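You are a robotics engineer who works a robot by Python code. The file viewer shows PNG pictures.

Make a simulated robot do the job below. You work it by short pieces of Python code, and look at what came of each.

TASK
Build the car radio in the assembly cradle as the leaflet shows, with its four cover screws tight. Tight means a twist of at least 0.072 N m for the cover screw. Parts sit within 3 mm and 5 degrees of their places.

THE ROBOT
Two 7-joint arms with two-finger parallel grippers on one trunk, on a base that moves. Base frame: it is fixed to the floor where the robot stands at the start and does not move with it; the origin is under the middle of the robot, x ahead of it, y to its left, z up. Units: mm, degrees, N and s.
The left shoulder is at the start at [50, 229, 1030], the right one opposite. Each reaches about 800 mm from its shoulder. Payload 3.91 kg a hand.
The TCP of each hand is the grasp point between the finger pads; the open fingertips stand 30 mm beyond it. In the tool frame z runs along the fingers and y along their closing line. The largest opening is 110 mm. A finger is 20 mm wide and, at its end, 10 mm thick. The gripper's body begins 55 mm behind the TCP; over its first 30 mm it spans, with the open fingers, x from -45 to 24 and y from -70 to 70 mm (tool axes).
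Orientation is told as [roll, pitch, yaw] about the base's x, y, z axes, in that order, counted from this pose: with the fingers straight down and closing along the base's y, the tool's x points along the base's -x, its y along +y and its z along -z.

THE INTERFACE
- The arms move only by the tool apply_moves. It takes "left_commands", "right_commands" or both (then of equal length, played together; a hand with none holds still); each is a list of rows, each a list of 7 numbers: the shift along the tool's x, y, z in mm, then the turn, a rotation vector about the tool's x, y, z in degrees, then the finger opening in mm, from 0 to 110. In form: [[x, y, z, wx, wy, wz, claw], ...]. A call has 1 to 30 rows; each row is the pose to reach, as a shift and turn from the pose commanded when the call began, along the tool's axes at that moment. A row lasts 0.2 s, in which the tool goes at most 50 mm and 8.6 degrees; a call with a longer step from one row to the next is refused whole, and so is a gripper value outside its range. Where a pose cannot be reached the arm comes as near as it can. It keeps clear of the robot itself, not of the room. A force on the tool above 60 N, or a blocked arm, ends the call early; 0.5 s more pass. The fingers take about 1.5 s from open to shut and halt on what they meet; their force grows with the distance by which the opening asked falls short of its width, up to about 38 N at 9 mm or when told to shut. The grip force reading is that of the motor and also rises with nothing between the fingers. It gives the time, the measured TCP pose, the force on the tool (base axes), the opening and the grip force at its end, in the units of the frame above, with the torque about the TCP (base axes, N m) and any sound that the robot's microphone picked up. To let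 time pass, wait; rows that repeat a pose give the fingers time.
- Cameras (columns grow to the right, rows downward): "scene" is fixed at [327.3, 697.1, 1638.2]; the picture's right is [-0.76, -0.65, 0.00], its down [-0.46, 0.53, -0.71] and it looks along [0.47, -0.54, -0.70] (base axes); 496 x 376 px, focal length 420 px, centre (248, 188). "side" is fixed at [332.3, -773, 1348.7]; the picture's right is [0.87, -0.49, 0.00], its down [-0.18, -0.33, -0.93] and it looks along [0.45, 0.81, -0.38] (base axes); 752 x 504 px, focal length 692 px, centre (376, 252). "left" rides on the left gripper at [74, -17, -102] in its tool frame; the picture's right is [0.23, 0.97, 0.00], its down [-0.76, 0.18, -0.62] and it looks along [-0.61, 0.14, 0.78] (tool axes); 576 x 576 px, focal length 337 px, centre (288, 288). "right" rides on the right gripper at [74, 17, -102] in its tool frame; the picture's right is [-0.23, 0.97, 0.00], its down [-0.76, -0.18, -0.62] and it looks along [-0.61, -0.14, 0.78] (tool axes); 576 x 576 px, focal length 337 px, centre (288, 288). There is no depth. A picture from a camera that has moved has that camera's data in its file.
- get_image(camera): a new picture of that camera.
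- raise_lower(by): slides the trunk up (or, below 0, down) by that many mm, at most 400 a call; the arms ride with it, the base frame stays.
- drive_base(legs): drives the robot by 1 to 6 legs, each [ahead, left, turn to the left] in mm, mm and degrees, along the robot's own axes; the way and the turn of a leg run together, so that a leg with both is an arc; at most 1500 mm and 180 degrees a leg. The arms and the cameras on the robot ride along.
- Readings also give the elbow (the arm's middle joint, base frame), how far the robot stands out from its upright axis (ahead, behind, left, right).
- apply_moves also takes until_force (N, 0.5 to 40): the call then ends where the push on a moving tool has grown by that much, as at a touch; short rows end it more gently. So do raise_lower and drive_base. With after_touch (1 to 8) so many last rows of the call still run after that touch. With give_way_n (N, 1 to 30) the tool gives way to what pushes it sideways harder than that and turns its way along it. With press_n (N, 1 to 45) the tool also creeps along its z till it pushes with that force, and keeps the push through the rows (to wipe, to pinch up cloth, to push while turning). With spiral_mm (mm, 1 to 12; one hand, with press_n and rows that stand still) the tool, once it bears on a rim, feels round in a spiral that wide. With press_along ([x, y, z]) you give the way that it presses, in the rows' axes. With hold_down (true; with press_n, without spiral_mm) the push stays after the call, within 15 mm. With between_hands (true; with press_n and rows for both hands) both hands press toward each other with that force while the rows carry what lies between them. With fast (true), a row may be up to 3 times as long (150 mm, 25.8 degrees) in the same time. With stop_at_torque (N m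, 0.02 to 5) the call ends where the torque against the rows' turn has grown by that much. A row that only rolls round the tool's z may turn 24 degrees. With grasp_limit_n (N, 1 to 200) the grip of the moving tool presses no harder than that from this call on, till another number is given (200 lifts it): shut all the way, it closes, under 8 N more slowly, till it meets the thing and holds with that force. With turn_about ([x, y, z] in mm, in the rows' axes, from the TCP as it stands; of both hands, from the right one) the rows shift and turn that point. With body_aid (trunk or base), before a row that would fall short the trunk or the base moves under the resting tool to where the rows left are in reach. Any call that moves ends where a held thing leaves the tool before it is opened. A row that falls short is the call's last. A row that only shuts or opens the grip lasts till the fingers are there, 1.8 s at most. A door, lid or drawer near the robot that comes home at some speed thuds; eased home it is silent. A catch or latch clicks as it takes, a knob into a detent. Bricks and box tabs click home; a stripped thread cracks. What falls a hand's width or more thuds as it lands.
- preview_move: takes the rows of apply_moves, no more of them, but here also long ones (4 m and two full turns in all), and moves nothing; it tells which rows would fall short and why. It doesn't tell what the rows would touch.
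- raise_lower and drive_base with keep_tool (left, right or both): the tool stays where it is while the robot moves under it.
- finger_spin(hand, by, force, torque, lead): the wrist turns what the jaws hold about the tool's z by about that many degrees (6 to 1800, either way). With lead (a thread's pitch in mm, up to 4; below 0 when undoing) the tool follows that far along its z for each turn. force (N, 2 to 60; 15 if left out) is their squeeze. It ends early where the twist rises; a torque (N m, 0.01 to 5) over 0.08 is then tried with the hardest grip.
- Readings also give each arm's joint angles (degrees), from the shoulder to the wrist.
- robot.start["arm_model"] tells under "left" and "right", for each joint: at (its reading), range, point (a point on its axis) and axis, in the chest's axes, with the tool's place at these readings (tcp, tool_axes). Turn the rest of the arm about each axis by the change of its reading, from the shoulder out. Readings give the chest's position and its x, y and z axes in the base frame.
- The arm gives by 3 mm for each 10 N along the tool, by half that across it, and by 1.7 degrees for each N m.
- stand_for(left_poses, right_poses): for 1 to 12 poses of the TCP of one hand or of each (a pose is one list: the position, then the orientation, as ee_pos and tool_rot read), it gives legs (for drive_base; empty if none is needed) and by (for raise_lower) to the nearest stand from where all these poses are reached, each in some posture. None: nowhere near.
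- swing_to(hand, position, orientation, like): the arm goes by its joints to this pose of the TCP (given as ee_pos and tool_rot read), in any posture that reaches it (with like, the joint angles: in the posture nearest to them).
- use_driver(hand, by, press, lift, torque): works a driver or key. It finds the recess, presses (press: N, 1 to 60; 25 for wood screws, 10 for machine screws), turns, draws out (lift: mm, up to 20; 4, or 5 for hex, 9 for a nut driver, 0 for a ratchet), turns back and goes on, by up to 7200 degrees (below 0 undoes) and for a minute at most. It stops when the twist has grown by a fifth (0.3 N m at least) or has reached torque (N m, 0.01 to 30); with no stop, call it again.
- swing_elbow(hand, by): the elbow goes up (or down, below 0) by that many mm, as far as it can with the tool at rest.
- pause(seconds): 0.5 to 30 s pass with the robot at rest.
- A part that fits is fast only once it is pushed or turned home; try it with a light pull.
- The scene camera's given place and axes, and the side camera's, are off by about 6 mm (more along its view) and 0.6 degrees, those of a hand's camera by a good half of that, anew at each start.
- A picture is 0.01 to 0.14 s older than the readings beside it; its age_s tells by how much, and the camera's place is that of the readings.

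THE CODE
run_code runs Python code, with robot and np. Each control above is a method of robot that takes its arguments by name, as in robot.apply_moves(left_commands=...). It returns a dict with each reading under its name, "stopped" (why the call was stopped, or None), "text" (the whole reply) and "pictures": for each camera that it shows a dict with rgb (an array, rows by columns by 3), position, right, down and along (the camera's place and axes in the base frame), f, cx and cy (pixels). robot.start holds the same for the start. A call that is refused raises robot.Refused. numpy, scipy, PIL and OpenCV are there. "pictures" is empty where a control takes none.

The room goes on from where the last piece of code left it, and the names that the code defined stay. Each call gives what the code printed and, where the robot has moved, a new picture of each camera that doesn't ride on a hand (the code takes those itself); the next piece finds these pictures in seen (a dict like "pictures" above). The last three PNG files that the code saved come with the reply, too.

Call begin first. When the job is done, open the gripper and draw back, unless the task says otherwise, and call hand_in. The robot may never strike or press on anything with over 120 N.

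Request:
begin()

```text
The code runs in /workdir/runs/start0.
clock: 0.0
left_ee_pos: [390.9, 145.3, 1136.5]
left_tool_rot: [0.0, 0.0, 0.1]
left_ft_force: [0.0, -0.9, 0.7]
left_wrist_torque: [-0.01, 0.02, -0.01]
left_width: 110.0
left_gripper_force: 0.0
left_joint angles: [125.5, 33.5, -82.2, 90.3, -57.5, 115.2, -113.6]
left_elbow: [269.5, 383.8, 1189.5]
right_ee_pos: [317.1, -154.7, 1125.8]
right_tool_rot: [0.2, 0.0, 0.0]
right_ft_force: [0.7, 1.0, -0.1]
right_wrist_torque: [-0.01, -0.02, -0.02]
right_width: 110.1
right_gripper_force: 0.0
right_joint angles: [124.8, 39.9, -74.7, 106.1, -50.1, 115.2, -100.7]
right_elbow: [253.8, -412.6, 1176.5]
trunk travel left (down, up): [-250.0, 253.0]
robot x, y, heading: [-0.4, 2.3, -0.0]
stands out: [435.0, 295.0, 449.0, 479.0]
chest position: [-0.9, -0.7, 1030.4]
chest axes: [[1.0, 0.0, 0.0], [0.0, 1.0, 0.0], [0.0, 0.0, 1.0]]
at 0 s; pictures: scene, side
```

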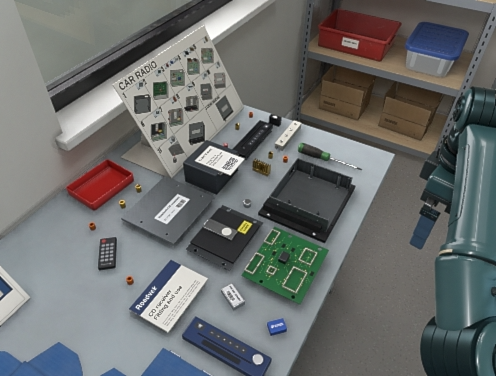

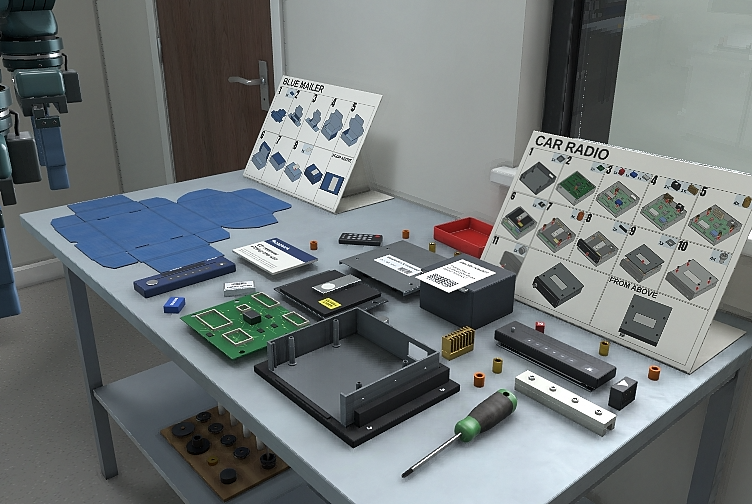

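```python
import json
from PIL import Image
for k,v in robot.start.items():
    if k!='pictures': print(k, v)
for c,p in robot.start['pictures'].items():
    print(c,{k:v for k,v in p.items() if k!='rgb'})
print([m for m in dir(robot) if not m.startswith('_')])
for c in ['left','right']:
    r=robot.get_image(camera=c)
    p=r['pictures'][c]
    print(c,{k:v for k,v in p.items() if k!='rgb'})
    Image.fromarray(p['rgb']).save(c+'.png')
Image.fromarray(robot.start['pictures']['side']['rgb']).resize((1504,1008),Image.LANCZOS).save('s.png')
```

```text
stopped None
text clock: 0.0
left_ee_pos: [390.9, 145.3, 1136.5]
left_tool_rot: [0.0, 0.0, 0.1]
left_ft_force: [0.0, -0.9, 0.7]
left_wrist_torque: [-0.01, 0.02, -0.01]
left_width: 110.0
left_gripper_force: 0.0
left_joint angles: [125.5, 33.5, -82.2, 90.3, -57.5, 115.2, -113.6]
left_elbow: [269.5, 383.8, 1189.5]
right_ee_pos: [317.1, -154.7, 1125.8]
right_tool_rot: [0.2, 0.0, 0.0]
right_ft_force: [0.7, 1.0, -0.1]
right_wrist_torque: [-0.01, -0.02, -0.02]
right_width: 110.1
right_gripper_force: 0.0
right_joint angles: [124.8, 39.9, -74.7, 106.1, -50.1, 115.2, -100.7]
right_elbow: [253.8, -412.6, 1176.5]
trunk travel left (down, up): [-250.0, 253.0]
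robot x, y, heading: [-0.4, 2.3, -0.0]
stands out: [435.0, 295.0, 449.0, 479.0]
chest position: [-0.9, -0.7, 1030.4]
chest axes: [[1.0, 0.0, 0.0], [0.0, 1.0, 0.0], [0.0, 0.0, 1.0]]
clock 0.0
left_ee_pos [390.9, 145.3, 1136.5]
left_tool_rot [0.0, 0.0, 0.1]
left_ft_force [0.0, -0.9, 0.7]
left_wrist_torque [-0.01, 0.02, -0.01]
left_width 110.0
left_gripper_force 0.0
left_joint angles [125.5, 33.5, -82.2, 90.3, -57.5, 115.2, -113.6]
left_elbow [269.5, 383.8, 1189.5]
right_ee_pos [317.1, -154.7, 1125.8]
right_tool_rot [0.2, 0.0, 0.0]
right_ft_force [0.7, 1.0, -0.1]
right_wrist_torque [-0.01, -0.02, -0.02]
right_width 110.1
right_gripper_force 0.0
right_joint angles [124.8, 39.9, -74.7, 106.1, -50.1, 115.2, -100.7]
right_elbow [253.8, -412.6, 1176.5]
trunk travel left (down, up) [-250.0, 253.0]
robot x, y, heading [-0.4, 2.3, -0.0]
stands out [435.0, 295.0, 449.0, 479.0]
chest position [-0.9, -0.7, 1030.4]
chest axes [[1.0, 0.0, 0.0], [0.0, 1.0, 0.0], [0.0, 0.0, 1.0]]
arm_model {'left': {'at': [125.48, 33.46, -82.17, 90.27, -57.51, 115.16, -113.57], 'range': [[-66.0, 170.0], [-23.0, 147.0], [-147.0, 147.0], [2.0, 144.0], [-164.0, 164.0], [-115.0, 115.0], [-172.0, 172.0]], 'point': [[50.0, 164.6, 0.0], [50.0, 229.0, 0.0], [113.2, 280.3, 45.0], [267.9, 383.4, 158.7], [316.3, 314.8, 209.3], [390.3, 145.6, 296.1], [390.3, 145.6, 241.1]], 'axis': [[0.0, -1.0, 0.0], [-0.5805, 0.0, 0.8143], [-0.6793, -0.5514, -0.4843], [0.6362, -0.1136, -0.7631], [-0.3625, 0.8291, -0.4257], [0.9162, 0.4007, 0.0003], [-0.0005, 0.0004, 1.0]], 'slides': [False, False, False, False, False, False, False], 'tcp': [390.4, 145.5, 106.1], 'tool_axes': [[-1.0, -0.0009, -0.0005], [-0.0009, 1.0, -0.0004], [0.0005, -0.0004, -1.0]]}, 'right': {'at': [124.8, 39.9, -74.67, 106.15, -50.14, 115.16, -100.66], 'range':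 [[-66.0, 170.0], [-23.0, 147.0], [-147.0, 147.0], [2.0, 144.0], [-164.0, 164.0], [-115.0, 115.0], [-172.0, 172.0]], 'point': [[50.0, -164.6, 0.0], [50.0, -229.0, 0.0], [108.6, -288.6, 40.7], [252.4, -413.0, 147.1], [282.6, -335.9, 199.6], [316.8, -154.5, 286.5], [316.8, -154.5, 231.5]], 'axis': [[0.0, -1.0, 0.0], [0.5707, 0.0, -0.8211], [0.63, -0.6414, 0.4379], [-0.6897, -0.2029, 0.6951], [0.1677, 0.8891, 0.4259], [-0.9828, 0.1849, 0.001], [-0.0008, 0.0009, -1.0]], 'slides': [False, False, False, False, False, False, False], 'tcp': [316.7, -154.3, 96.5], 'tool_axes': [[-1.0, 0.0, 0.0008], [0.0, 1.0, 0.0009], [-0.0008, 0.0009, -1.0]]}}
scene {'position': array([ 327.3,  697.1, 1638.2]), 'right': array([-0.7568, -0.6537,  0.    ]), 'down': array([-0.4582,  0.5304, -0.7132]), 'along': array([ 0.4662, -0.5398, -0.7009]), 'f': 420.0, 'cx': 248.0, 'cy': 188.0, 'age_s': 0.025}
right {'position': array([ 241.4, -135.9, 1228.1]), 'right': array([ 2.268e-01,  9.740e-01, -6.000e-04]), 'down': array([ 0.7617, -0.177 ,  0.6232]), 'along': array([ 0.6069, -0.1418, -0.7821]), 'f': 336.7, 'cx': 288.0, 'cy': 288.0, 'age_s': 0.037}
left {'position': array([ 316.3,  127.6, 1238.7]), 'right': array([-0.2272,  0.9738, -0.0015]), 'down': array([0.7616, 0.1786, 0.6229]), 'along': array([ 0.6069,  0.1403, -0.7823]), 'f': 336.7, 'cx': 288.0, 'cy': 288.0, 'age_s': 0.02}
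side {'position': array([ 332.3, -773. , 1348.7]), 'right': array([ 0.8738, -0.4863,  0.    ]), 'down': array([-0.1844, -0.3313, -0.9253]), 'along': array([ 0.45  ,  0.8086, -0.3791]), 'f': 692.4, 'cx': 376.0, 'cy': 252.0, 'age_s': 0.035}
['Refused', 'start']
left {'position': array([ 316.3,  127.6, 1238.7]), 'right': array([-0.2272,  0.9738, -0.0015]), 'down': array([0.7616, 0.1786, 0.6229]), 'along': array([ 0.6069,  0.1403, -0.7823]), 'f': 336.7, 'cx': 288.0, 'cy': 288.0, 'age_s': 0.02}
right {'position': array([ 241.4, -135.9, 1228.1]), 'right': array([ 2.268e-01,  9.740e-01, -6.000e-04]), 'down': array([ 0.7617, -0.177 ,  0.6232]), 'along': array([ 0.6069, -0.1418, -0.7821]), 'f': 336.7, 'cx': 288.0, 'cy': 288.0, 'age_s': 0.037}
at 0 s; pictures: left.png, right.png, s.png
```

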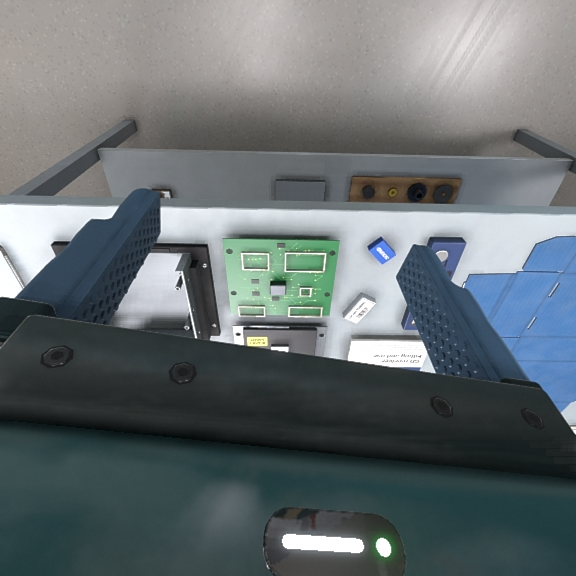

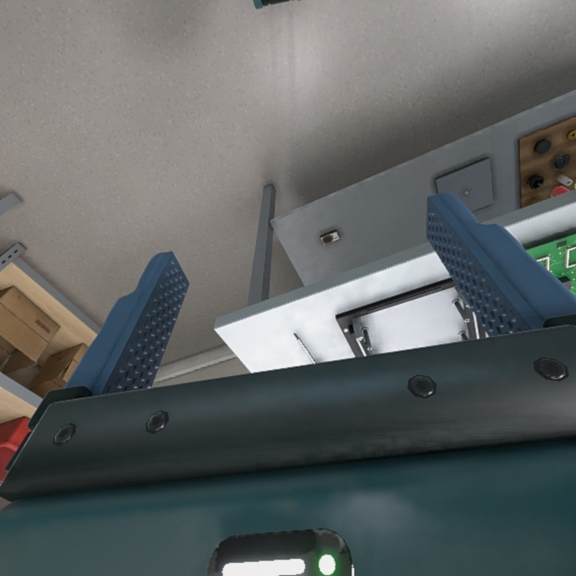

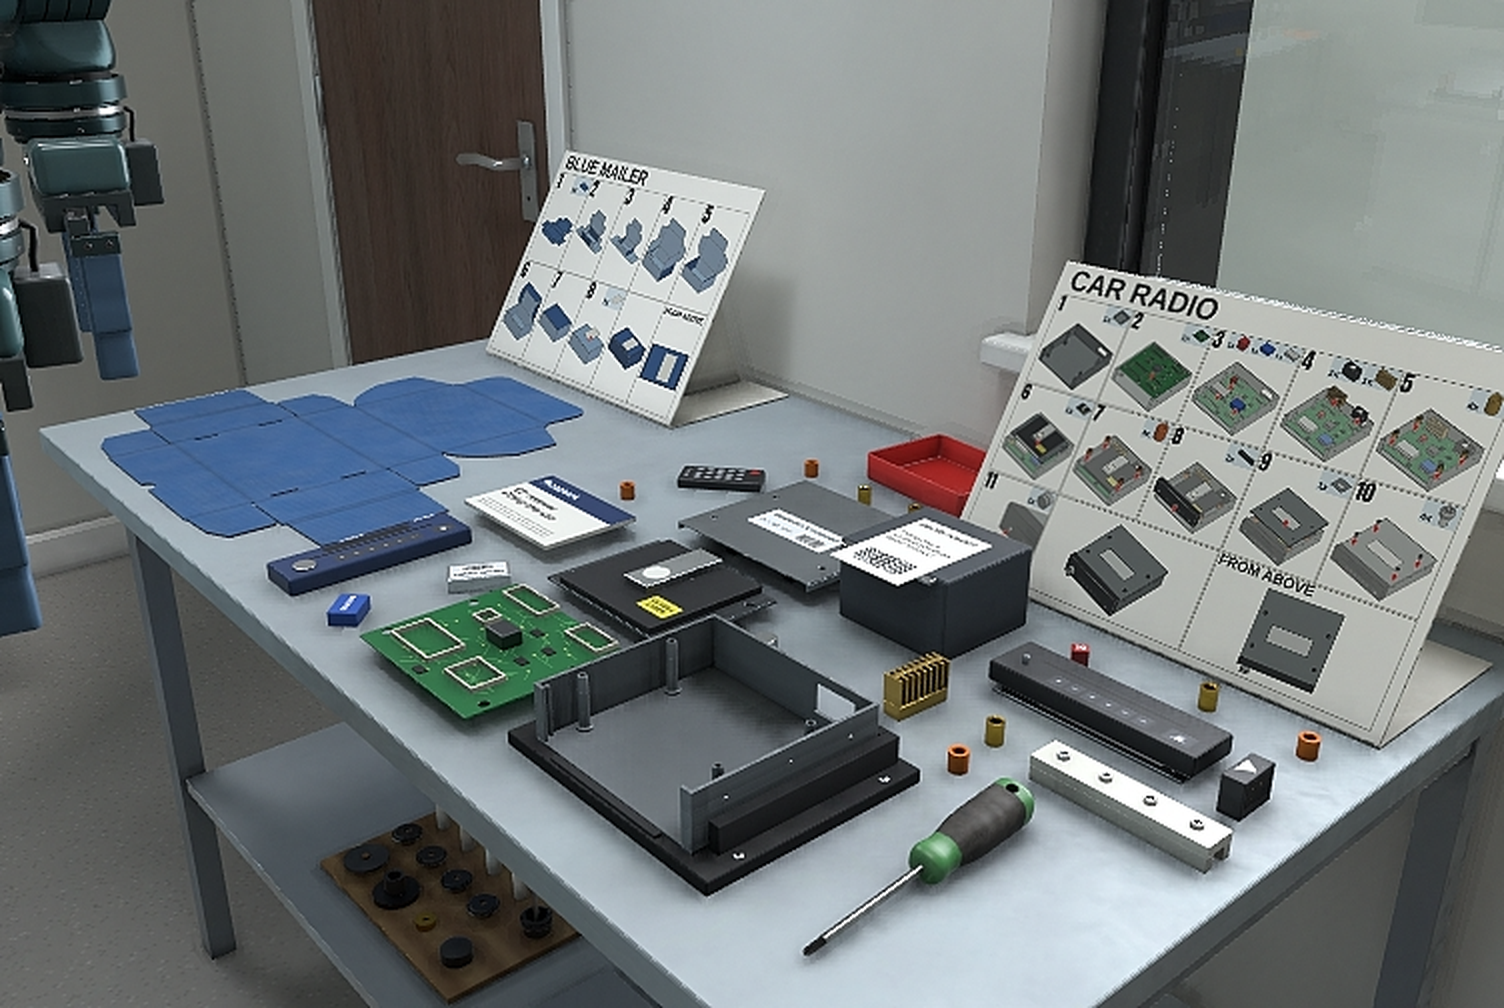

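```python
import cv2
from scipy.spatial.transform import Rotation as Rot
np.set_printoptions(precision=2,suppress=True,linewidth=160)
R0=np.diag([-1.,1,-1])
def rpy2R(r): return Rot.from_euler('xyz',r,degrees=True).as_matrix()@R0
def R2rpy(R): return Rot.from_matrix(R@R0.T).as_euler('xyz',degrees=True)
def ray(p,u,v):
    d=p['along']+p['right']*(u-p['cx'])/p['f']+p['down']*(v-p['cy'])/p['f']
    return np.array(p['position'],float),d/np.linalg.norm(d)
def onz(p,u,v,z):
    o,d=ray(p,u,v); return o+d*(z-o[2])/d[2]
def proj(p,X):
    X=np.asarray(X,float)-p['position']
    z=X@p['along']
    return np.stack([p['cx']+p['f']*(X@p['right'])/z,p['cy']+p['f']*(X@p['down'])/z],-1)
def tri(obs):
    A=np.zeros((3,3));b=np.zeros(3)
    for p,u,v in obs:
        o,d=ray(p,u,v);M=np.eye(3)-np.outer(d,d);A+=M;b+=M@o
    X=np.linalg.solve(A,b)
    return X,[np.round(proj(p,X)-[u,v],1).tolist() for p,u,v in obs]
P0=robot.start['pictures']
sc,sd=P0['scene'],P0['side']
print(tri([(sc,395,154),(sd,352,548)]))
print('tip',tri([(sc,361,169),(sd,403,476)]))
print('blue',tri([(sc,277,324),(sd,175,301)]))
print('cradle corner',tri([(sc,355,186),(sd,354,441)]))
print('spacer',tri([(sc,129,279),(sd,314,243)]))
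print('spacer',tri([(sc,92,225),(sd,405,232)]))
Image.fromarray(sc['rgb']).resize((1488,1128),Image.LANCZOS).save('s.png')
Image.fromarray(sd['rgb'][120:380,470:752]).resize((282*5,260*5),Image.LANCZOS).save('s2.png')
```

```text
(array([ 593.88, -306.23,  830.59]), [[7.8, 7.3], [25.6, -19.1]])
tip (array([ 677.09, -223.72,  803.96]), [[0.8, 0.9], [2.4, -1.9]])
blue (array([556.  , 334.46, 818.46]), [[1.6, 1.7], [2.6, -1.3]])
cradle corner (array([ 652.75, -144.85,  808.63]), [[0.5, 0.6], [1.4, -1.1]])
spacer (array([878.65, 468.77, 818.9 ]), [[1.1, 1.7], [1.6, -1.5]])
spacer (array([1078.2 ,  430.69,  820.08]), [[0.9, 1.6], [1.5, -1.6]])
at 0 s; pictures: s.png, s2.png
```

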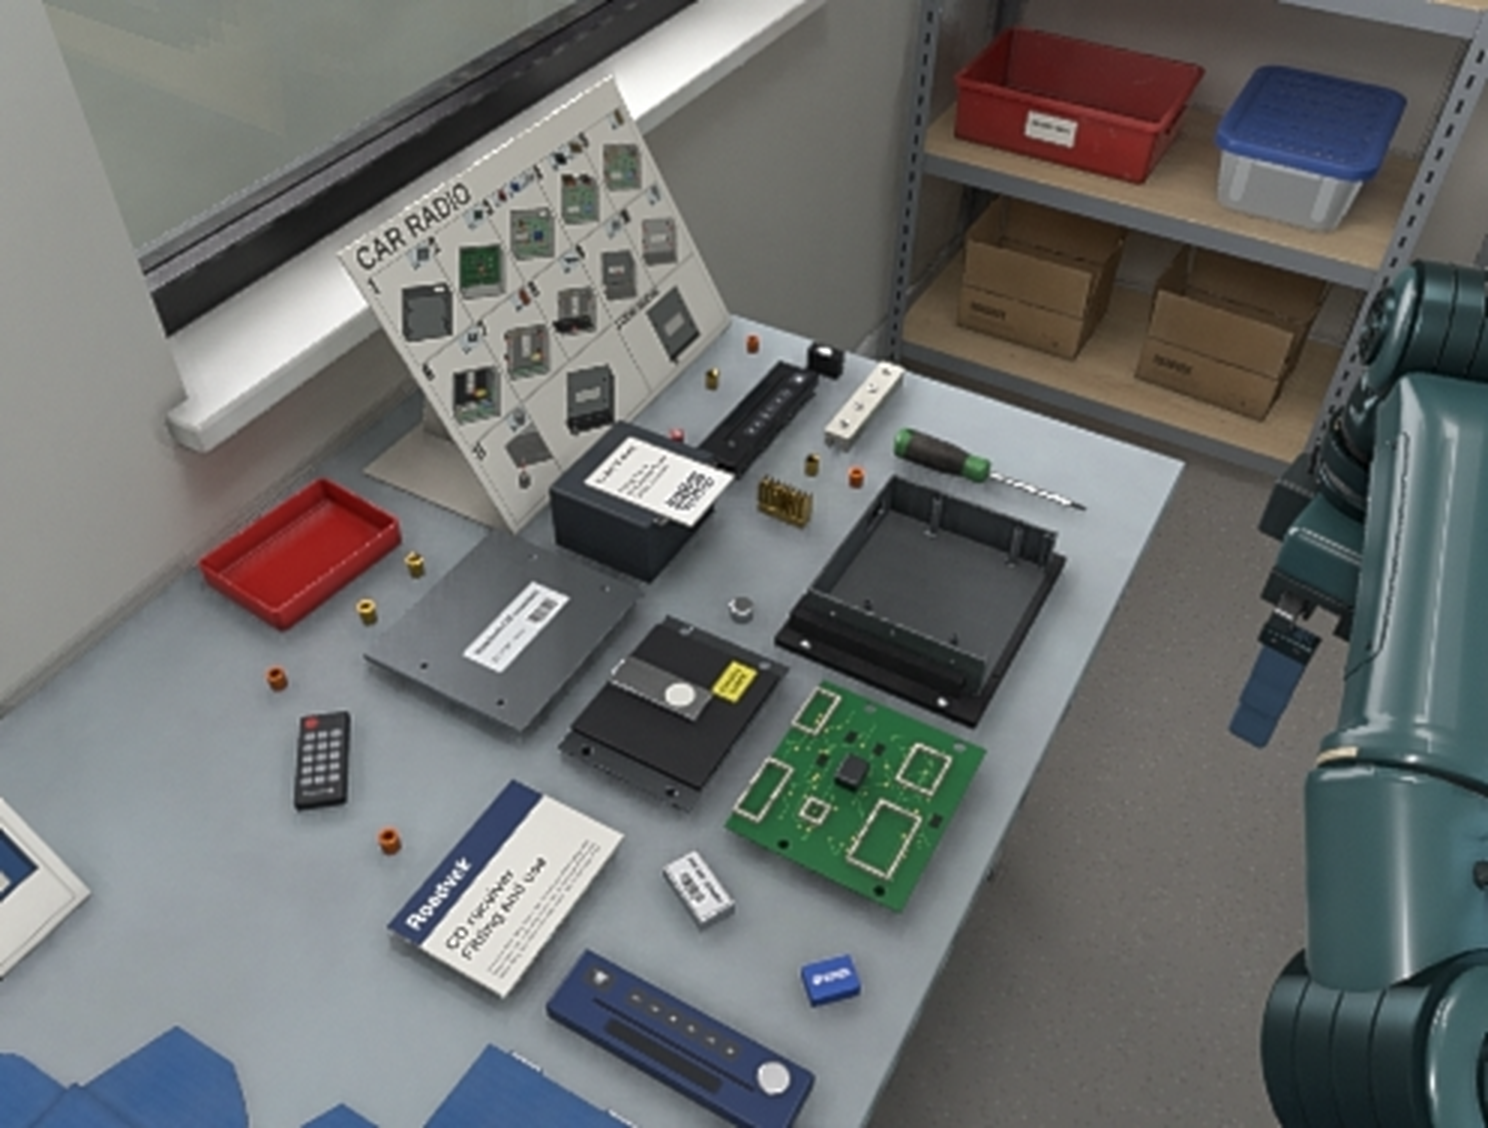

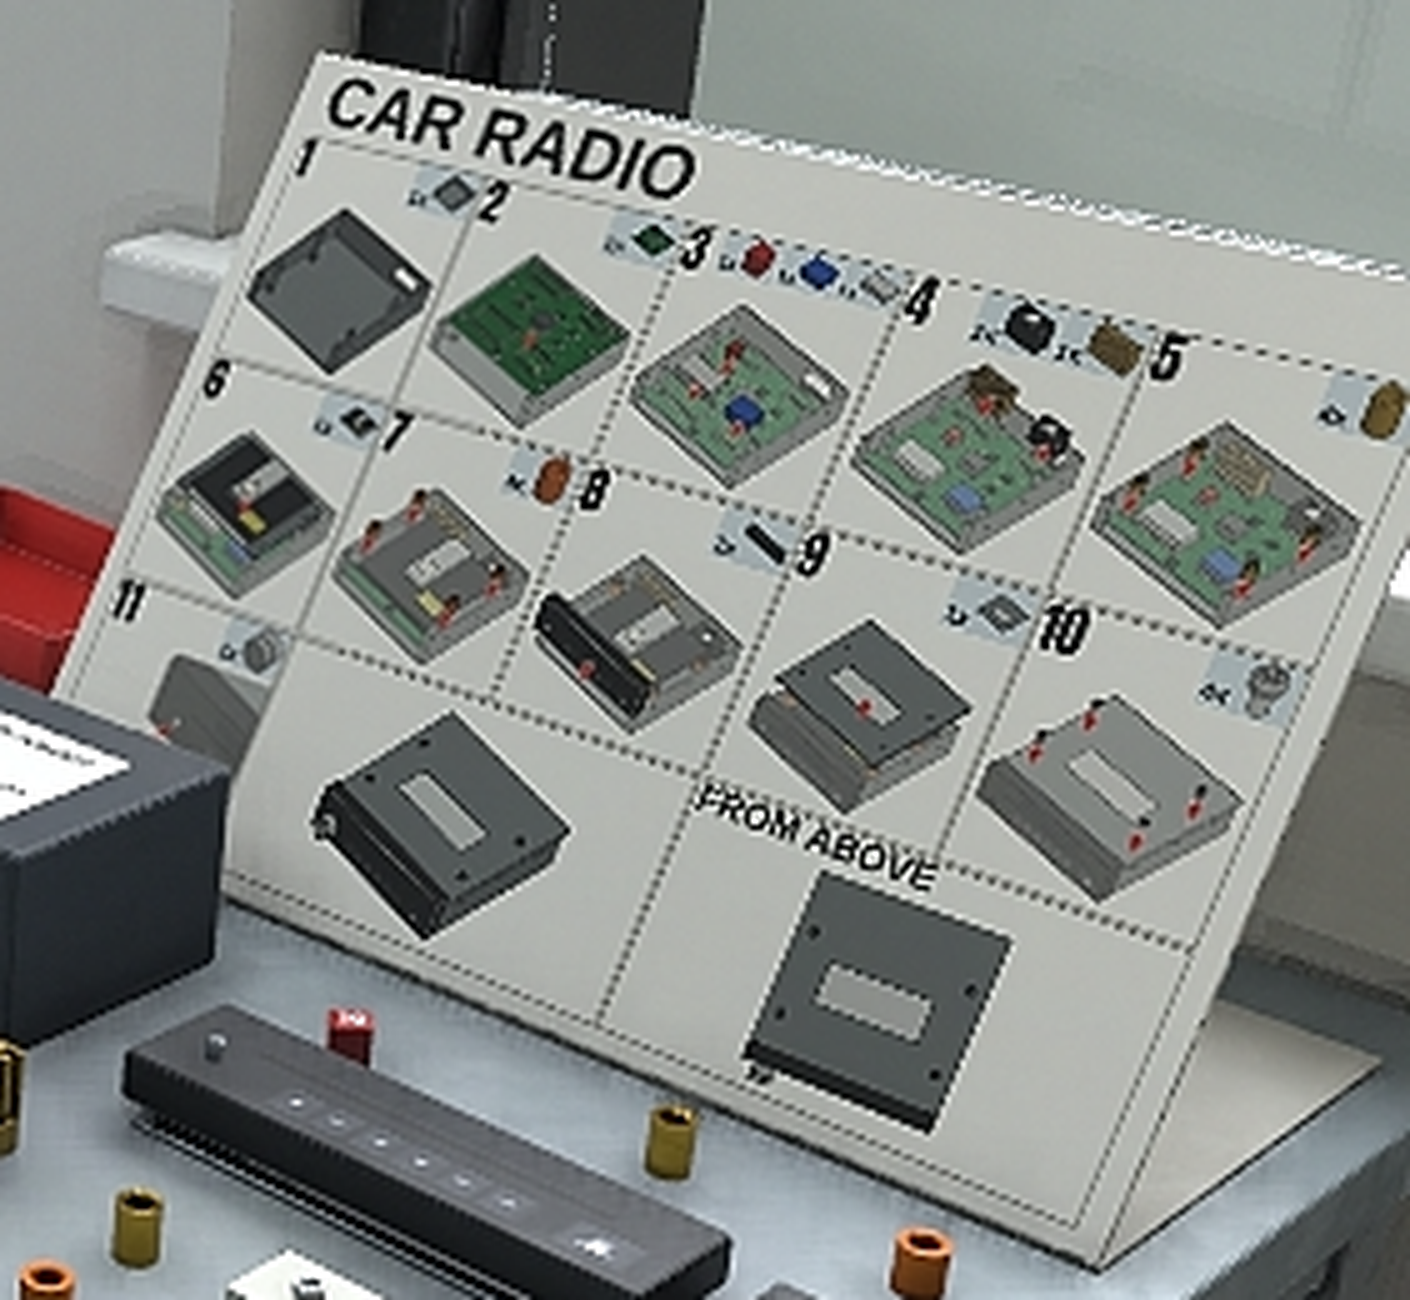

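```python
def ortho(p,z,x0,x1,y0,y1,s=1.0,grid=50,interp=cv2.INTER_CUBIC):
    # picture: up = +x, left = +y
    W=int((y1-y0)*s);H=int((x1-x0)*s)
    yy=y1-(np.arange(W)+.5)/s; xx=x1-(np.arange(H)+.5)/s
    X=np.stack([np.repeat(xx[:,None],W,1),np.repeat(yy[None],H,0),np.full((H,W),float(z))],-1)
    uv=proj(p,X).astype(np.float32)
    im=cv2.remap(p['rgb'],uv[...,0]-.5,uv[...,1]-.5,interp)
    im=np.ascontiguousarray(im)
    if grid:
        for x in np.arange(np.ceil(x0/grid)*grid,x1+.01,grid):
            r=int(round((x1-x)*s-.5)); cv2.line(im,(0,r),(10,r),(255,255,0),1); cv2.putText(im,'%g'%x,(12,r+4),0,0.4,(255,255,0),1)
            for y in np.arange(np.ceil(y0/grid)*grid,y1+.01,grid):
                c=int(round((y1-y)*s-.5)); cv2.drawMarker(im,(c,r),(255,0,255),cv2.MARKER_CROSS,5,1)
        for y in np.arange(np.ceil(y0/grid)*grid,y1+.01,grid):
            c=int(round((y1-y)*s-.5)); cv2.line(im,(c,0),(c,10),(255,255,0),1); cv2.putText(im,'%g'%y,(c-12,22),0,0.4,(255,255,0),1)
    return im
def save(im,n): Image.fromarray(im).save(n+'.png')
save(ortho(sc,803,450,1350,-400,700,1.2),'a')
save(ortho(sd,803,450,1350,-400,700,1.2),'b')
for nm,a,b in [('TL',(340/3,252/3),(470+322/5,120+52/5)),('BR',(730/3,318/3),(470+1100/5,120+1270/5))]:
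    print(nm,tri([(sc,*a),(sd,*b)]))
print(onz(sc,515/3,530/3,803))
```

```text
TL (array([1212.38,  200.14, 1071.44]), [[0.3, 0.8], [0.6, -1.0]])
BR (array([1155.67, -239.84,  806.25]), [[0.6, 1.4], [2.3, -2.8]])
[1082.19  163.74  803.  ]
at 0 s; pictures: a.png, b.png
```

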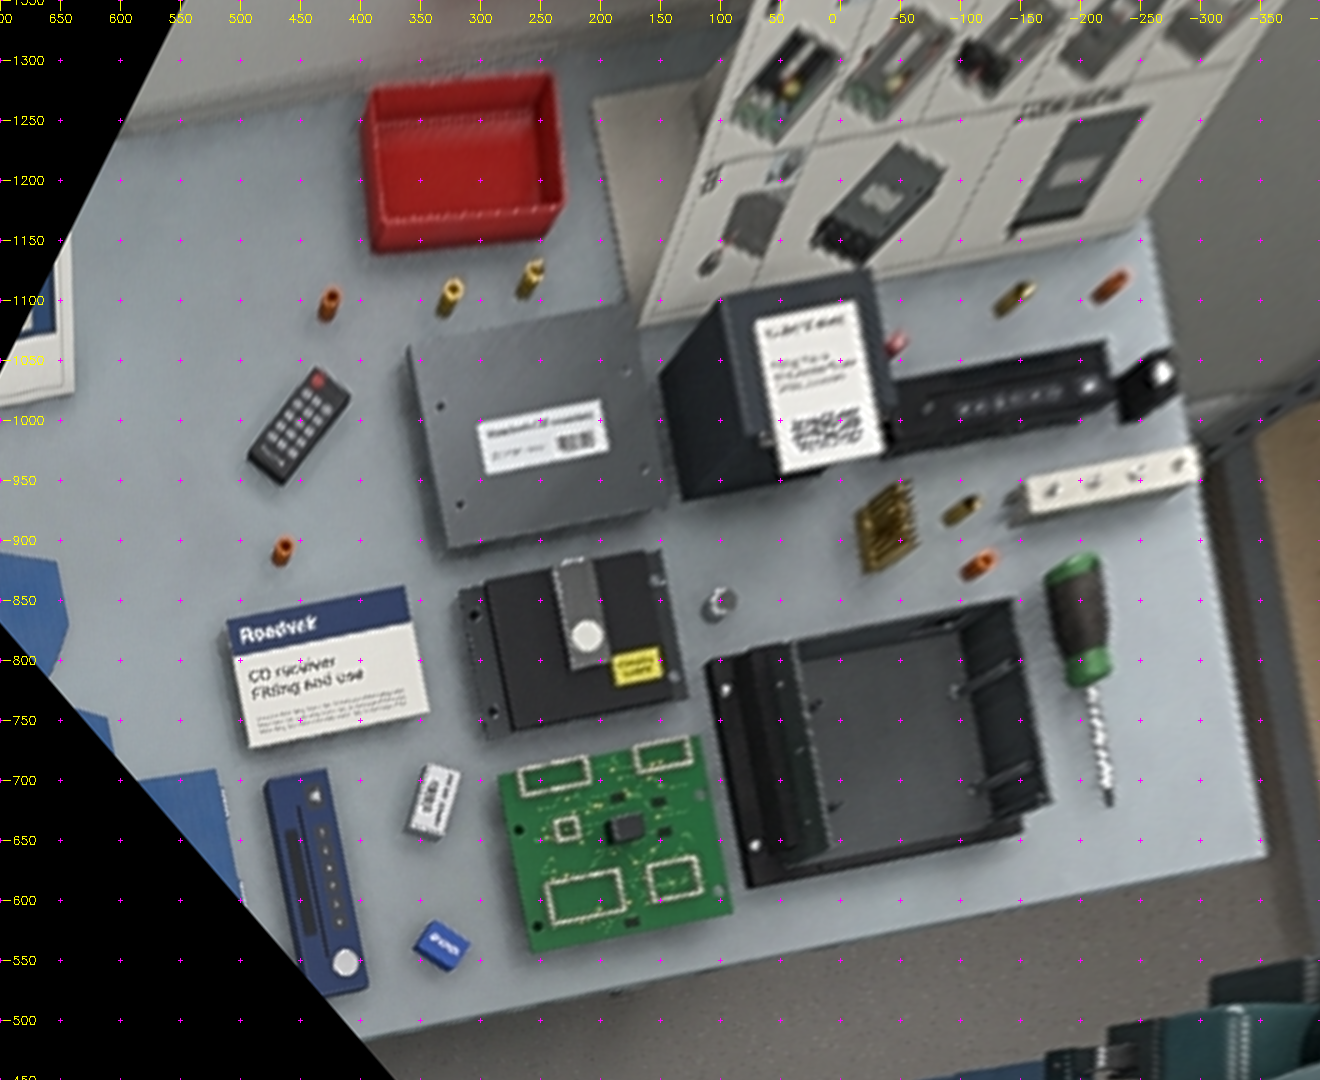

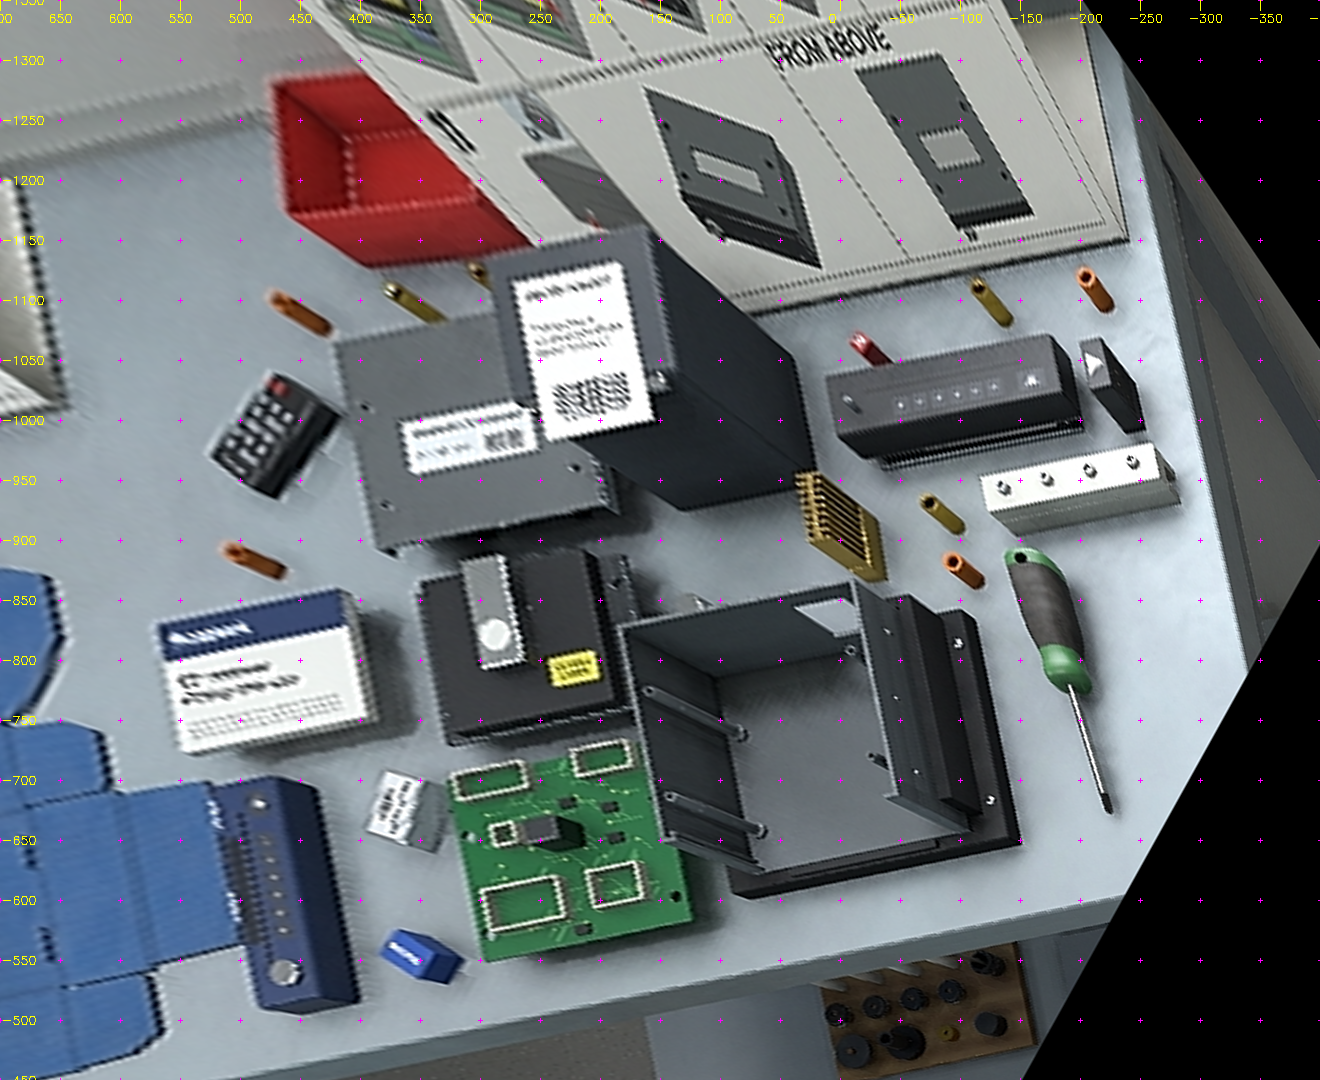

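```python
for nm,pos in [('far L spacer',[1085,430,835]),('far L brass',[1105,262,835]),('far R spacer',[1100,-222,835]),('cradle',[730,-30,850])]:
    for hand in ['left','right']:
        for rot in ([0,0,11.4],[0,-30,11.4]):
            try:
                r=robot.stand_for(**{hand+'_poses':[pos+rot]})
                print(nm,hand,rot,r['text'])
            except Exception as e: print(nm,hand,e)
```

```text
far L spacer left [0, 0, 11.4] legs: None
by: None
far L spacer left [0, -30, 11.4] legs: [[300.0, 75.0, 0.0], [0.0, 0.0, -30.0]]
by: 0.0
far L spacer right [0, 0, 11.4] legs: None
by: None
far L spacer right [0, -30, 11.4] legs: [[225.0, 450.0, 0.0], [0.0, 0.0, 60.0]]
by: 0.0
far L brass left [0, 0, 11.4] legs: None
by: None
far L brass left [0, -30, 11.4] legs: [[300.0, 75.0, 0.0], [0.0, 0.0, -60.0]]
by: 0.0
far L brass right [0, 0, 11.4] legs: None
by: None
far L brass right [0, -30, 11.4] legs: [[300.0, 75.0, 0.0], [0.0, 0.0, 90.0]]
by: 0.0
far R spacer left [0, 0, 11.4] legs: [[675.0, -675.0, 0.0]]
by: 0.0
far R spacer left [0, -30, 11.4] legs: [[375.0, -300.0, 0.0], [0.0, 0.0, -30.0]]
by: 0.0
far R spacer right [0, 0, 11.4] legs: [[375.0, -300.0, 0.0], [0.0, 0.0, 90.0]]
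by: 0.0
far R spacer right [0, -30, 11.4] legs: [[300.0, -150.0, 0.0], [0.0, 0.0, 60.0]]
by: 0.0
cradle left [0, 0, 11.4] legs: [[225.0, -75.0, 0.0]]
by: 0.0
cradle left [0, -30, 11.4] legs: [[150.0, -75.0, 0.0]]
by: 0.0
cradle right [0, 0, 11.4] legs: [[225.0, 75.0, 0.0]]
by: 0.0
cradle right [0, -30, 11.4] legs: [[150.0, 0.0, 0.0]]
by: 0.0
at 0 s; pictures: scene, side
```

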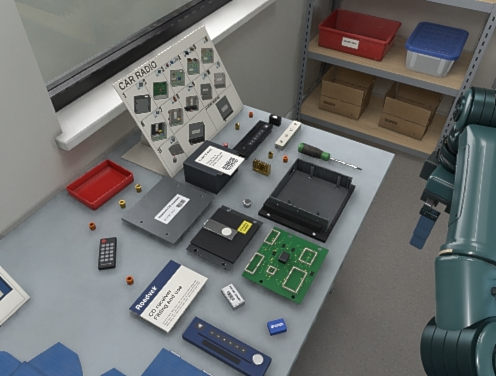

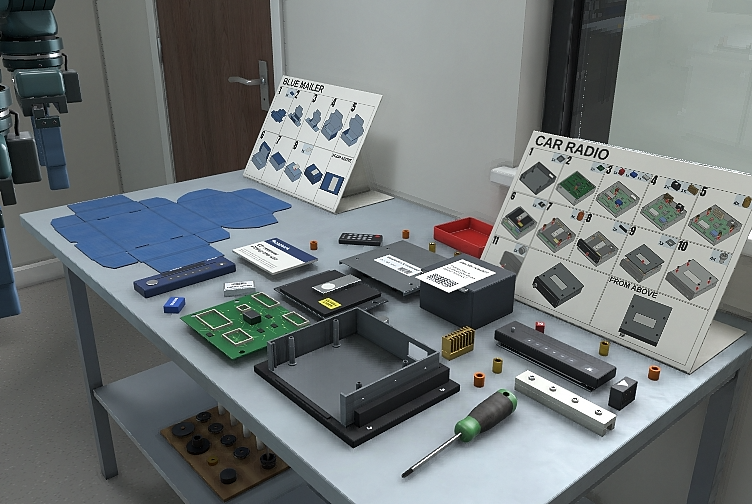

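```python
AT=11.4
def Rz(a): return Rot.from_euler('z',a,degrees=True).as_matrix()
def Ry(a): return Rot.from_euler('y',a,degrees=True).as_matrix()
def Rx(a): return Rot.from_euler('x',a,degrees=True).as_matrix()
TB=Rz(AT)   # table frame -> base frame
S={'r':robot.start}
def upd(r):
    if 'left_ee_pos' in r: S['r']=r
    return r
def pose(h,r=None):
    r=r or S['r']
    return TB.T@np.array(r[h+'_ee_pos']), TB.T@rpy2R(r[h+'_tool_rot'])
def force(h,r=None):
    r=r or S['r']; return TB.T@np.array(r[h+'_ft_force'])
def torque(h,r=None):
    r=r or S['r']; return TB.T@np.array(r[h+'_wrist_torque'])
def ori(yaw=0,pitch=0,roll=0): return Rz(yaw)@Ry(pitch)@Rx(roll)@R0
def toT(p):
    q=dict(p)
    for k in ['position','right','down','along']: q[k]=TB.T@np.array(p[k],float)
    return q
def st(h):
    r=S['r'];p,R=pose(h)
    print(h,'p',p,'rpy',R2rpy(R),'F',force(h),'T',torque(h),'w',r[h+'_width'],'gf',r[h+'_gripper_force'],'q',r[h+'_joint angles'],'stop',r.get('stopped'))
def basepose():
    x,y,hd=S['r']['robot x, y, heading']; p=TB.T@np.array([x,y,0]); return np.array([p[0],p[1],hd-AT])
def drive_to(u,v,hd=0,**kw):
    b=basepose(); d=Rz(-b[2])@np.array([u-b[0],v-b[1],0])
    legs=[]
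    if np.hypot(d[0],d[1])>1: legs.append([float(d[0]),float(d[1]),0.])
    if abs(hd-b[2])>0.3: legs.append([0.,0.,float(hd-b[2])])
    r=upd(robot.drive_base(legs=legs,**kw)); print('base',basepose(),r['stopped']); return r
W={'left':110.,'right':110.}
def rows_to(h,wps,step=30,astep=7,w=None):
    p0,Rr=pose(h); rows=[]; pp,Rp=p0,Rr
    w=W[h] if w is None else w
    for (p,R) in wps:
        p=pp if p is None else np.array(p,float); R=Rp if R is None else R
        rv=Rot.from_matrix(Rp.T@R).as_rotvec()
        n=max(1,int(np.ceil(np.linalg.norm(p-pp)/step)),int(np.ceil(np.degrees(np.linalg.norm(rv))/astep)))
        for i in range(1,n+1):
            pi=pp+(p-pp)*i/n; Ri=Rp@Rot.from_rotvec(rv*i/n).as_matrix()
            rows.append([*map(float,Rr.T@(pi-p0)),*map(float,np.degrees(Rot.from_matrix(Rr.T@Ri).as_rotvec())),float(w)])
        pp,Rp=p,R
    return rows
def prev(h,wps):
    rows=rows_to(h,wps,step=100,astep=25)
    r=robot.preview_move(**{h+'_commands':rows[:30]}); print(r['text']); return r
def pic(h):
    r=robot.get_image(camera=h); return toT(r['pictures'][h])
r=drive_to(260,-100,0)
print(r['text'])
```

```text
base [ 272.2  -106.61   -0.4 ] None
clock: 2.8
left_ee_pos: [641.4, 166.9, 1135.7]
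left_tool_rot: [0.0, 0.0, 11.1]
left_ft_force: [0.0, -0.8, 0.7]
left_wrist_torque: [-0.02, -0.01, -0.01]
left_width: 110.0
left_gripper_force: 0.1
left_joint angles: [125.5, 33.5, -82.2, 90.3, -57.5, 115.1, -113.6]
left_elbow: [477.4, 376.5, 1189.3]
right_ee_pos: [627.1, -141.3, 1126.7]
right_tool_rot: [0.0, 0.1, 10.9]
right_ft_force: [0.8, 0.2, -0.2]
right_wrist_torque: [0.0, -0.05, 0.02]
right_width: 110.1
right_gripper_force: 0.0
right_joint angles: [124.8, 39.9, -74.7, 106.1, -50.1, 115.2, -100.7]
right_elbow: [613.5, -408.2, 1179.0]
trunk travel left (down, up): [-250.0, 253.0]
robot x, y, heading: [287.9, -50.7, 11.0]
stands out: [435.0, 295.0, 449.0, 479.0]
chest position: [286.9, -49.7, 1028.8]
chest axes: [[0.9818, 0.1899, 0.0], [-0.1899, 0.9818, 0.0002], [0.0, -0.0002, 1.0]]
at 3 s; pictures: scene, side
```

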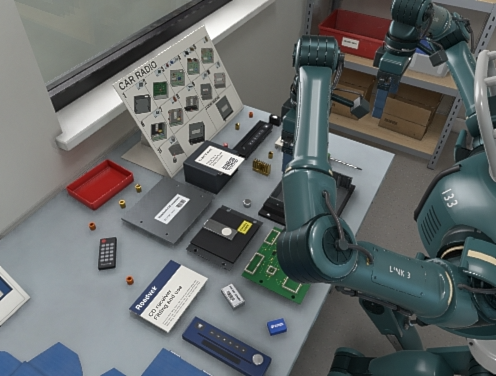

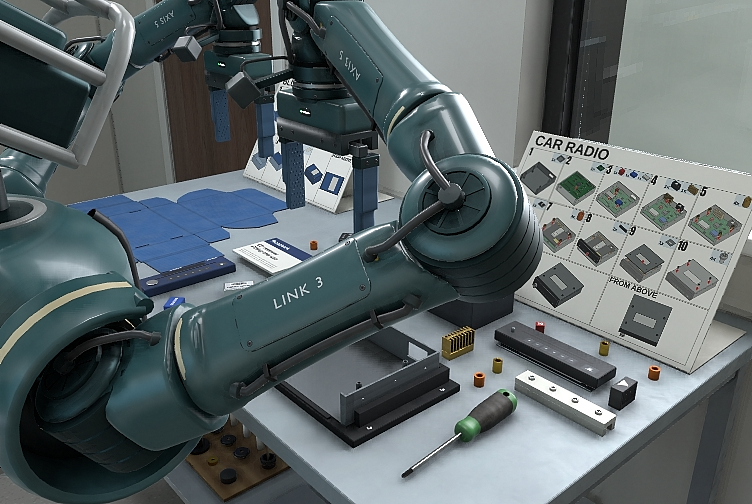

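```python
from scipy.optimize import least_squares
AM=robot.start['arm_model']
def fk(h,q,full=False):
    m=AM[h];R=np.eye(3);t=np.zeros(3);pts=[]
    for i in range(7):
        a=np.array(m['axis'][i]);a=a/np.linalg.norm(a);p=np.array(m['point'][i])
        pts.append(R@p+t)
        Ri=Rot.from_rotvec(a*np.radians(q[i]-m['at'][i])).as_matrix()
        t=R@(p-Ri@p)+t;R=R@Ri
    P=R@np.array(m['tcp'])+t;RR=R@np.array(m['tool_axes']).T
    return (P,RR,np.array(pts)) if full else (P,RR)
def chest():
    r=S['r']; return TB.T@np.array(r['chest position']), TB.T@np.array(r['chest axes']).T
def fkT(h,q,ch=None):
    c,C=ch or chest();P,R,pts=fk(h,q,True); return c+C@P,C@R,pts@C.T+c
def ik(h,p,R,q0=None,ch=None,n=12,seed=0):
    c,C=ch or chest(); pc=C.T@(np.array(p,float)-c);Rc=C.T@R
    rg=np.array(AM[h]['range']);lo,hi=rg[:,0]+2,rg[:,1]-2
    qn=np.array(S['r'][h+'_joint angles'] if q0 is None else q0,float)
    rs=np.random.RandomState(seed);out=[]
    for k in range(n):
        qs=np.clip(qn,lo+.1,hi-.1) if k==0 else rs.uniform(lo,hi)
        def f(q):
            P,RR=fk(h,q)
            return np.r_[P-pc,200*Rot.from_matrix(RR@Rc.T).as_rotvec(),0.003*(q-(lo+hi)/2)]
        s=least_squares(f,qs,bounds=(lo,hi),max_nfev=60)
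        e=np.linalg.norm(s.fun[:6])
        if e<1.5: out.append((s.x,fkT(h,s.x,ch)[2][3]))
    return out
for h in ['left','right']:
    print(fkT(h,S['r'][h+'_joint angles'])[0],pose(h)[0])
CAM={}
for h in ['left','right']:
    p=pic(h);t,R=pose(h);CAM[h]=(R.T@(p['position']-t),R.T@p['right'],R.T@p['down'],R.T@p['along']);print(CAM[h])
LBL=np.array([1091,-53,803.]);LBR=np.array([1088,-463,803.]);LTL=np.array([1227,-50,1071.])
le1=(LBR-LBL)/np.linalg.norm(LBR-LBL);le2=(LTL-LBL);le2-=le1*(le1@le2);le2/=np.linalg.norm(le2);ln=np.cross(le1,le2);print(ln)
Rv=ori(0,-43)
tgt=LBL+le1*300+le2*200
cam=tgt+ln*230
tcp=cam-Rv@CAM['right'][0];print(tcp)
for q,e in ik('right',tcp,Rv): print(q,e)
prev('right',[(tcp,Rv)]);
```

```text
[ 662.97   37.02 1134.88] [ 661.73   36.83 1135.7 ]
[ 586.94 -262.39 1125.3 ] [ 586.8  -262.46 1126.7 ]
(array([  73.4,  -17.8, -102.7]), array([ 0.22,  0.97, -0.  ]), array([-0.76,  0.18, -0.62]), array([-0.61,  0.14,  0.78]))
(array([  73.44,   17.77, -101.37]), array([-0.23,  0.97, -0.  ]), array([-0.76, -0.18, -0.62]), array([-0.61, -0.14,  0.78]))
[-0.89  0.01  0.45]
[1097.03 -369.93 1061.37]
right hand would fall short: row 5, 6 (row 5: joint 7 at its end (1 is at the shoulder); short by 7.0 mm and 0.0 degrees; no clear posture reaches the last pose from here; it does with the base 100.0 mm ahead and 0.0 to the left and the trunk moved by 150.0; with body_aid the robot looks for a place from which the rows are in reach)
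at 3 s; pictures: scene, side
```

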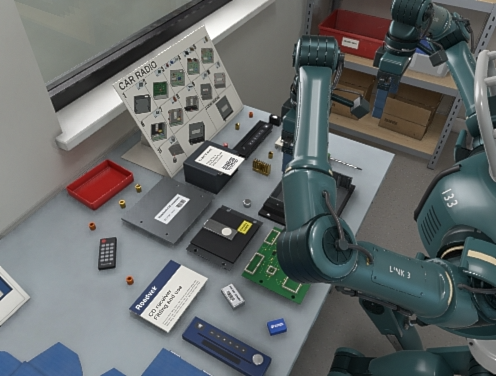

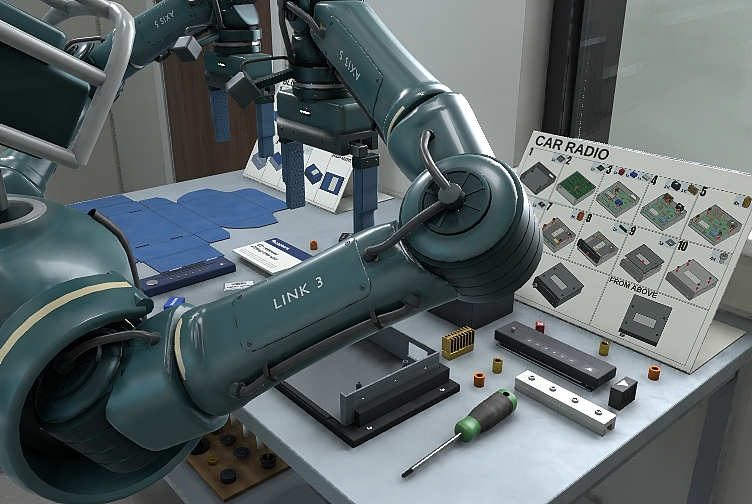

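```python
def go(h,p=None,R=None,w=None,step=35,astep=8,via=None,check=True,fix=0,tol=0.4,quiet=False,**kw):
    if w is not None: W[h]=float(w)
    p0,Rr=pose(h)
    p=p0 if p is None else np.array(p,float); R=Rr if R is None else R
    wps=list(via or [])+[(p,R)]
    rows=rows_to(h,wps,step,astep)
    if len(rows)>30:
        if len(wps)>1:
            for wp in wps[:-1]:
                r=go(h,wp[0],wp[1],step=step,astep=astep,check=check,quiet=True,**kw)
                if r['stopped']: return r
        else:
            pm=(p0+p)/2;Rm=Rr@Rot.from_rotvec(Rot.from_matrix(Rr.T@R).as_rotvec()/2).as_matrix()
            r=go(h,pm,Rm,step=step,astep=astep,check=check,quiet=True,**kw)
            if r['stopped']: return r
        return go(h,p,R,step=step,astep=astep,check=check,fix=fix,tol=tol,quiet=quiet,**kw)
    if check:
        t=robot.preview_move(**{h+'_commands':rows})['text']
        if 'fall short' in t and 'no row' not in t.lower(): raise RuntimeError(t)
    r=upd(robot.apply_moves(**{h+'_commands':rows},**kw))
    S['pics']={c:toT(v) for c,v in r['pictures'].items()}
    for i in range(fix):
        if r['stopped']: break
        pp,RR=pose(h)
        if np.linalg.norm(pp-p)<tol and np.degrees(Rot.from_matrix(RR.T@R).magnitude())<0.25: break
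        r=upd(robot.apply_moves(**{h+'_commands':rows_to(h,[(p,R)])}))
        S['pics']={c:toT(v) for c,v in r['pictures'].items()}
    if not quiet or r['stopped']: st(h)
    return r
def leaf(p,a0,a1,b0,b1,s):
    A=a0+(np.arange(int((a1-a0)*s))+.5)/s;B=b1-(np.arange(int((b1-b0)*s))+.5)/s
    X=LBL+A[None,:,None]*le1+B[:,None,None]*le2
    uv=proj(p,X).astype(np.float32)
    return cv2.remap(p['rgb'],uv[...,0]-.5,uv[...,1]-.5,cv2.INTER_LANCZOS4)
upd(robot.raise_lower(by=100))
prev('right',[([1040,-330,1060],ori(0,-55))])
r=go('right',[1040,-330,1060],ori(0,-55))
print(r['text']);print(r['pictures'].keys())
p=pic('right');save(p['rgb'][::-1,::-1],'a');save(leaf(p,0,410,0,300,3),'b')
```

```text
every row is in reach
right p [1036.53 -326.42 1058.8 ] rpy [  0.  -55.1   0.4] F [-0.94 -0.63  0.1 ] T [0.03 0.04 0.03] w 110.1 gf 0.1 q [97.1, 24.9, -97.4, 53.7, -115.8, 43.7, -137.7] stop None
clock: 7.9
left_ee_pos: [640.5, 167.2, 1236.2]
left_tool_rot: [0.0, -0.1, 11.1]
left_ft_force: [-0.8, 0.0, 0.0]
left_wrist_torque: [-0.02, -0.03, 0.0]
left_width: 110.0
left_gripper_force: 0.1
left_joint angles: [125.4, 33.5, -82.1, 90.4, -57.6, 115.1, -113.5]
left_elbow: [480.1, 377.2, 1291.2]
right_ee_pos: [1080.6, -115.1, 1058.8]
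right_tool_rot: [0.0, -55.1, 11.8]
right_ft_force: [-0.8, -0.8, 0.1]
right_wrist_torque: [0.02, 0.04, 0.03]
right_width: 110.1
right_gripper_force: 0.1
right_joint angles: [97.1, 24.9, -97.4, 53.7, -115.8, 43.7, -137.7]
right_elbow: [680.7, -319.4, 1164.2]
right joints allow a turn about the tool's z of: [340.0, -40.0]
trunk travel left (down, up): [-350.0, 153.0]
robot x, y, heading: [287.9, -50.6, 11.1]
stands out: [798.0, 295.0, 449.0, 406.0]
chest position: [285.7, -50.8, 1129.2]
chest axes: [[0.9817, 0.1902, 0.0002], [-0.1902, 0.9817, 0.0002], [-0.0002, -0.0002, 1.0]]
dict_keys([])
at 8 s; pictures: scene, side, a.png, b.png
```

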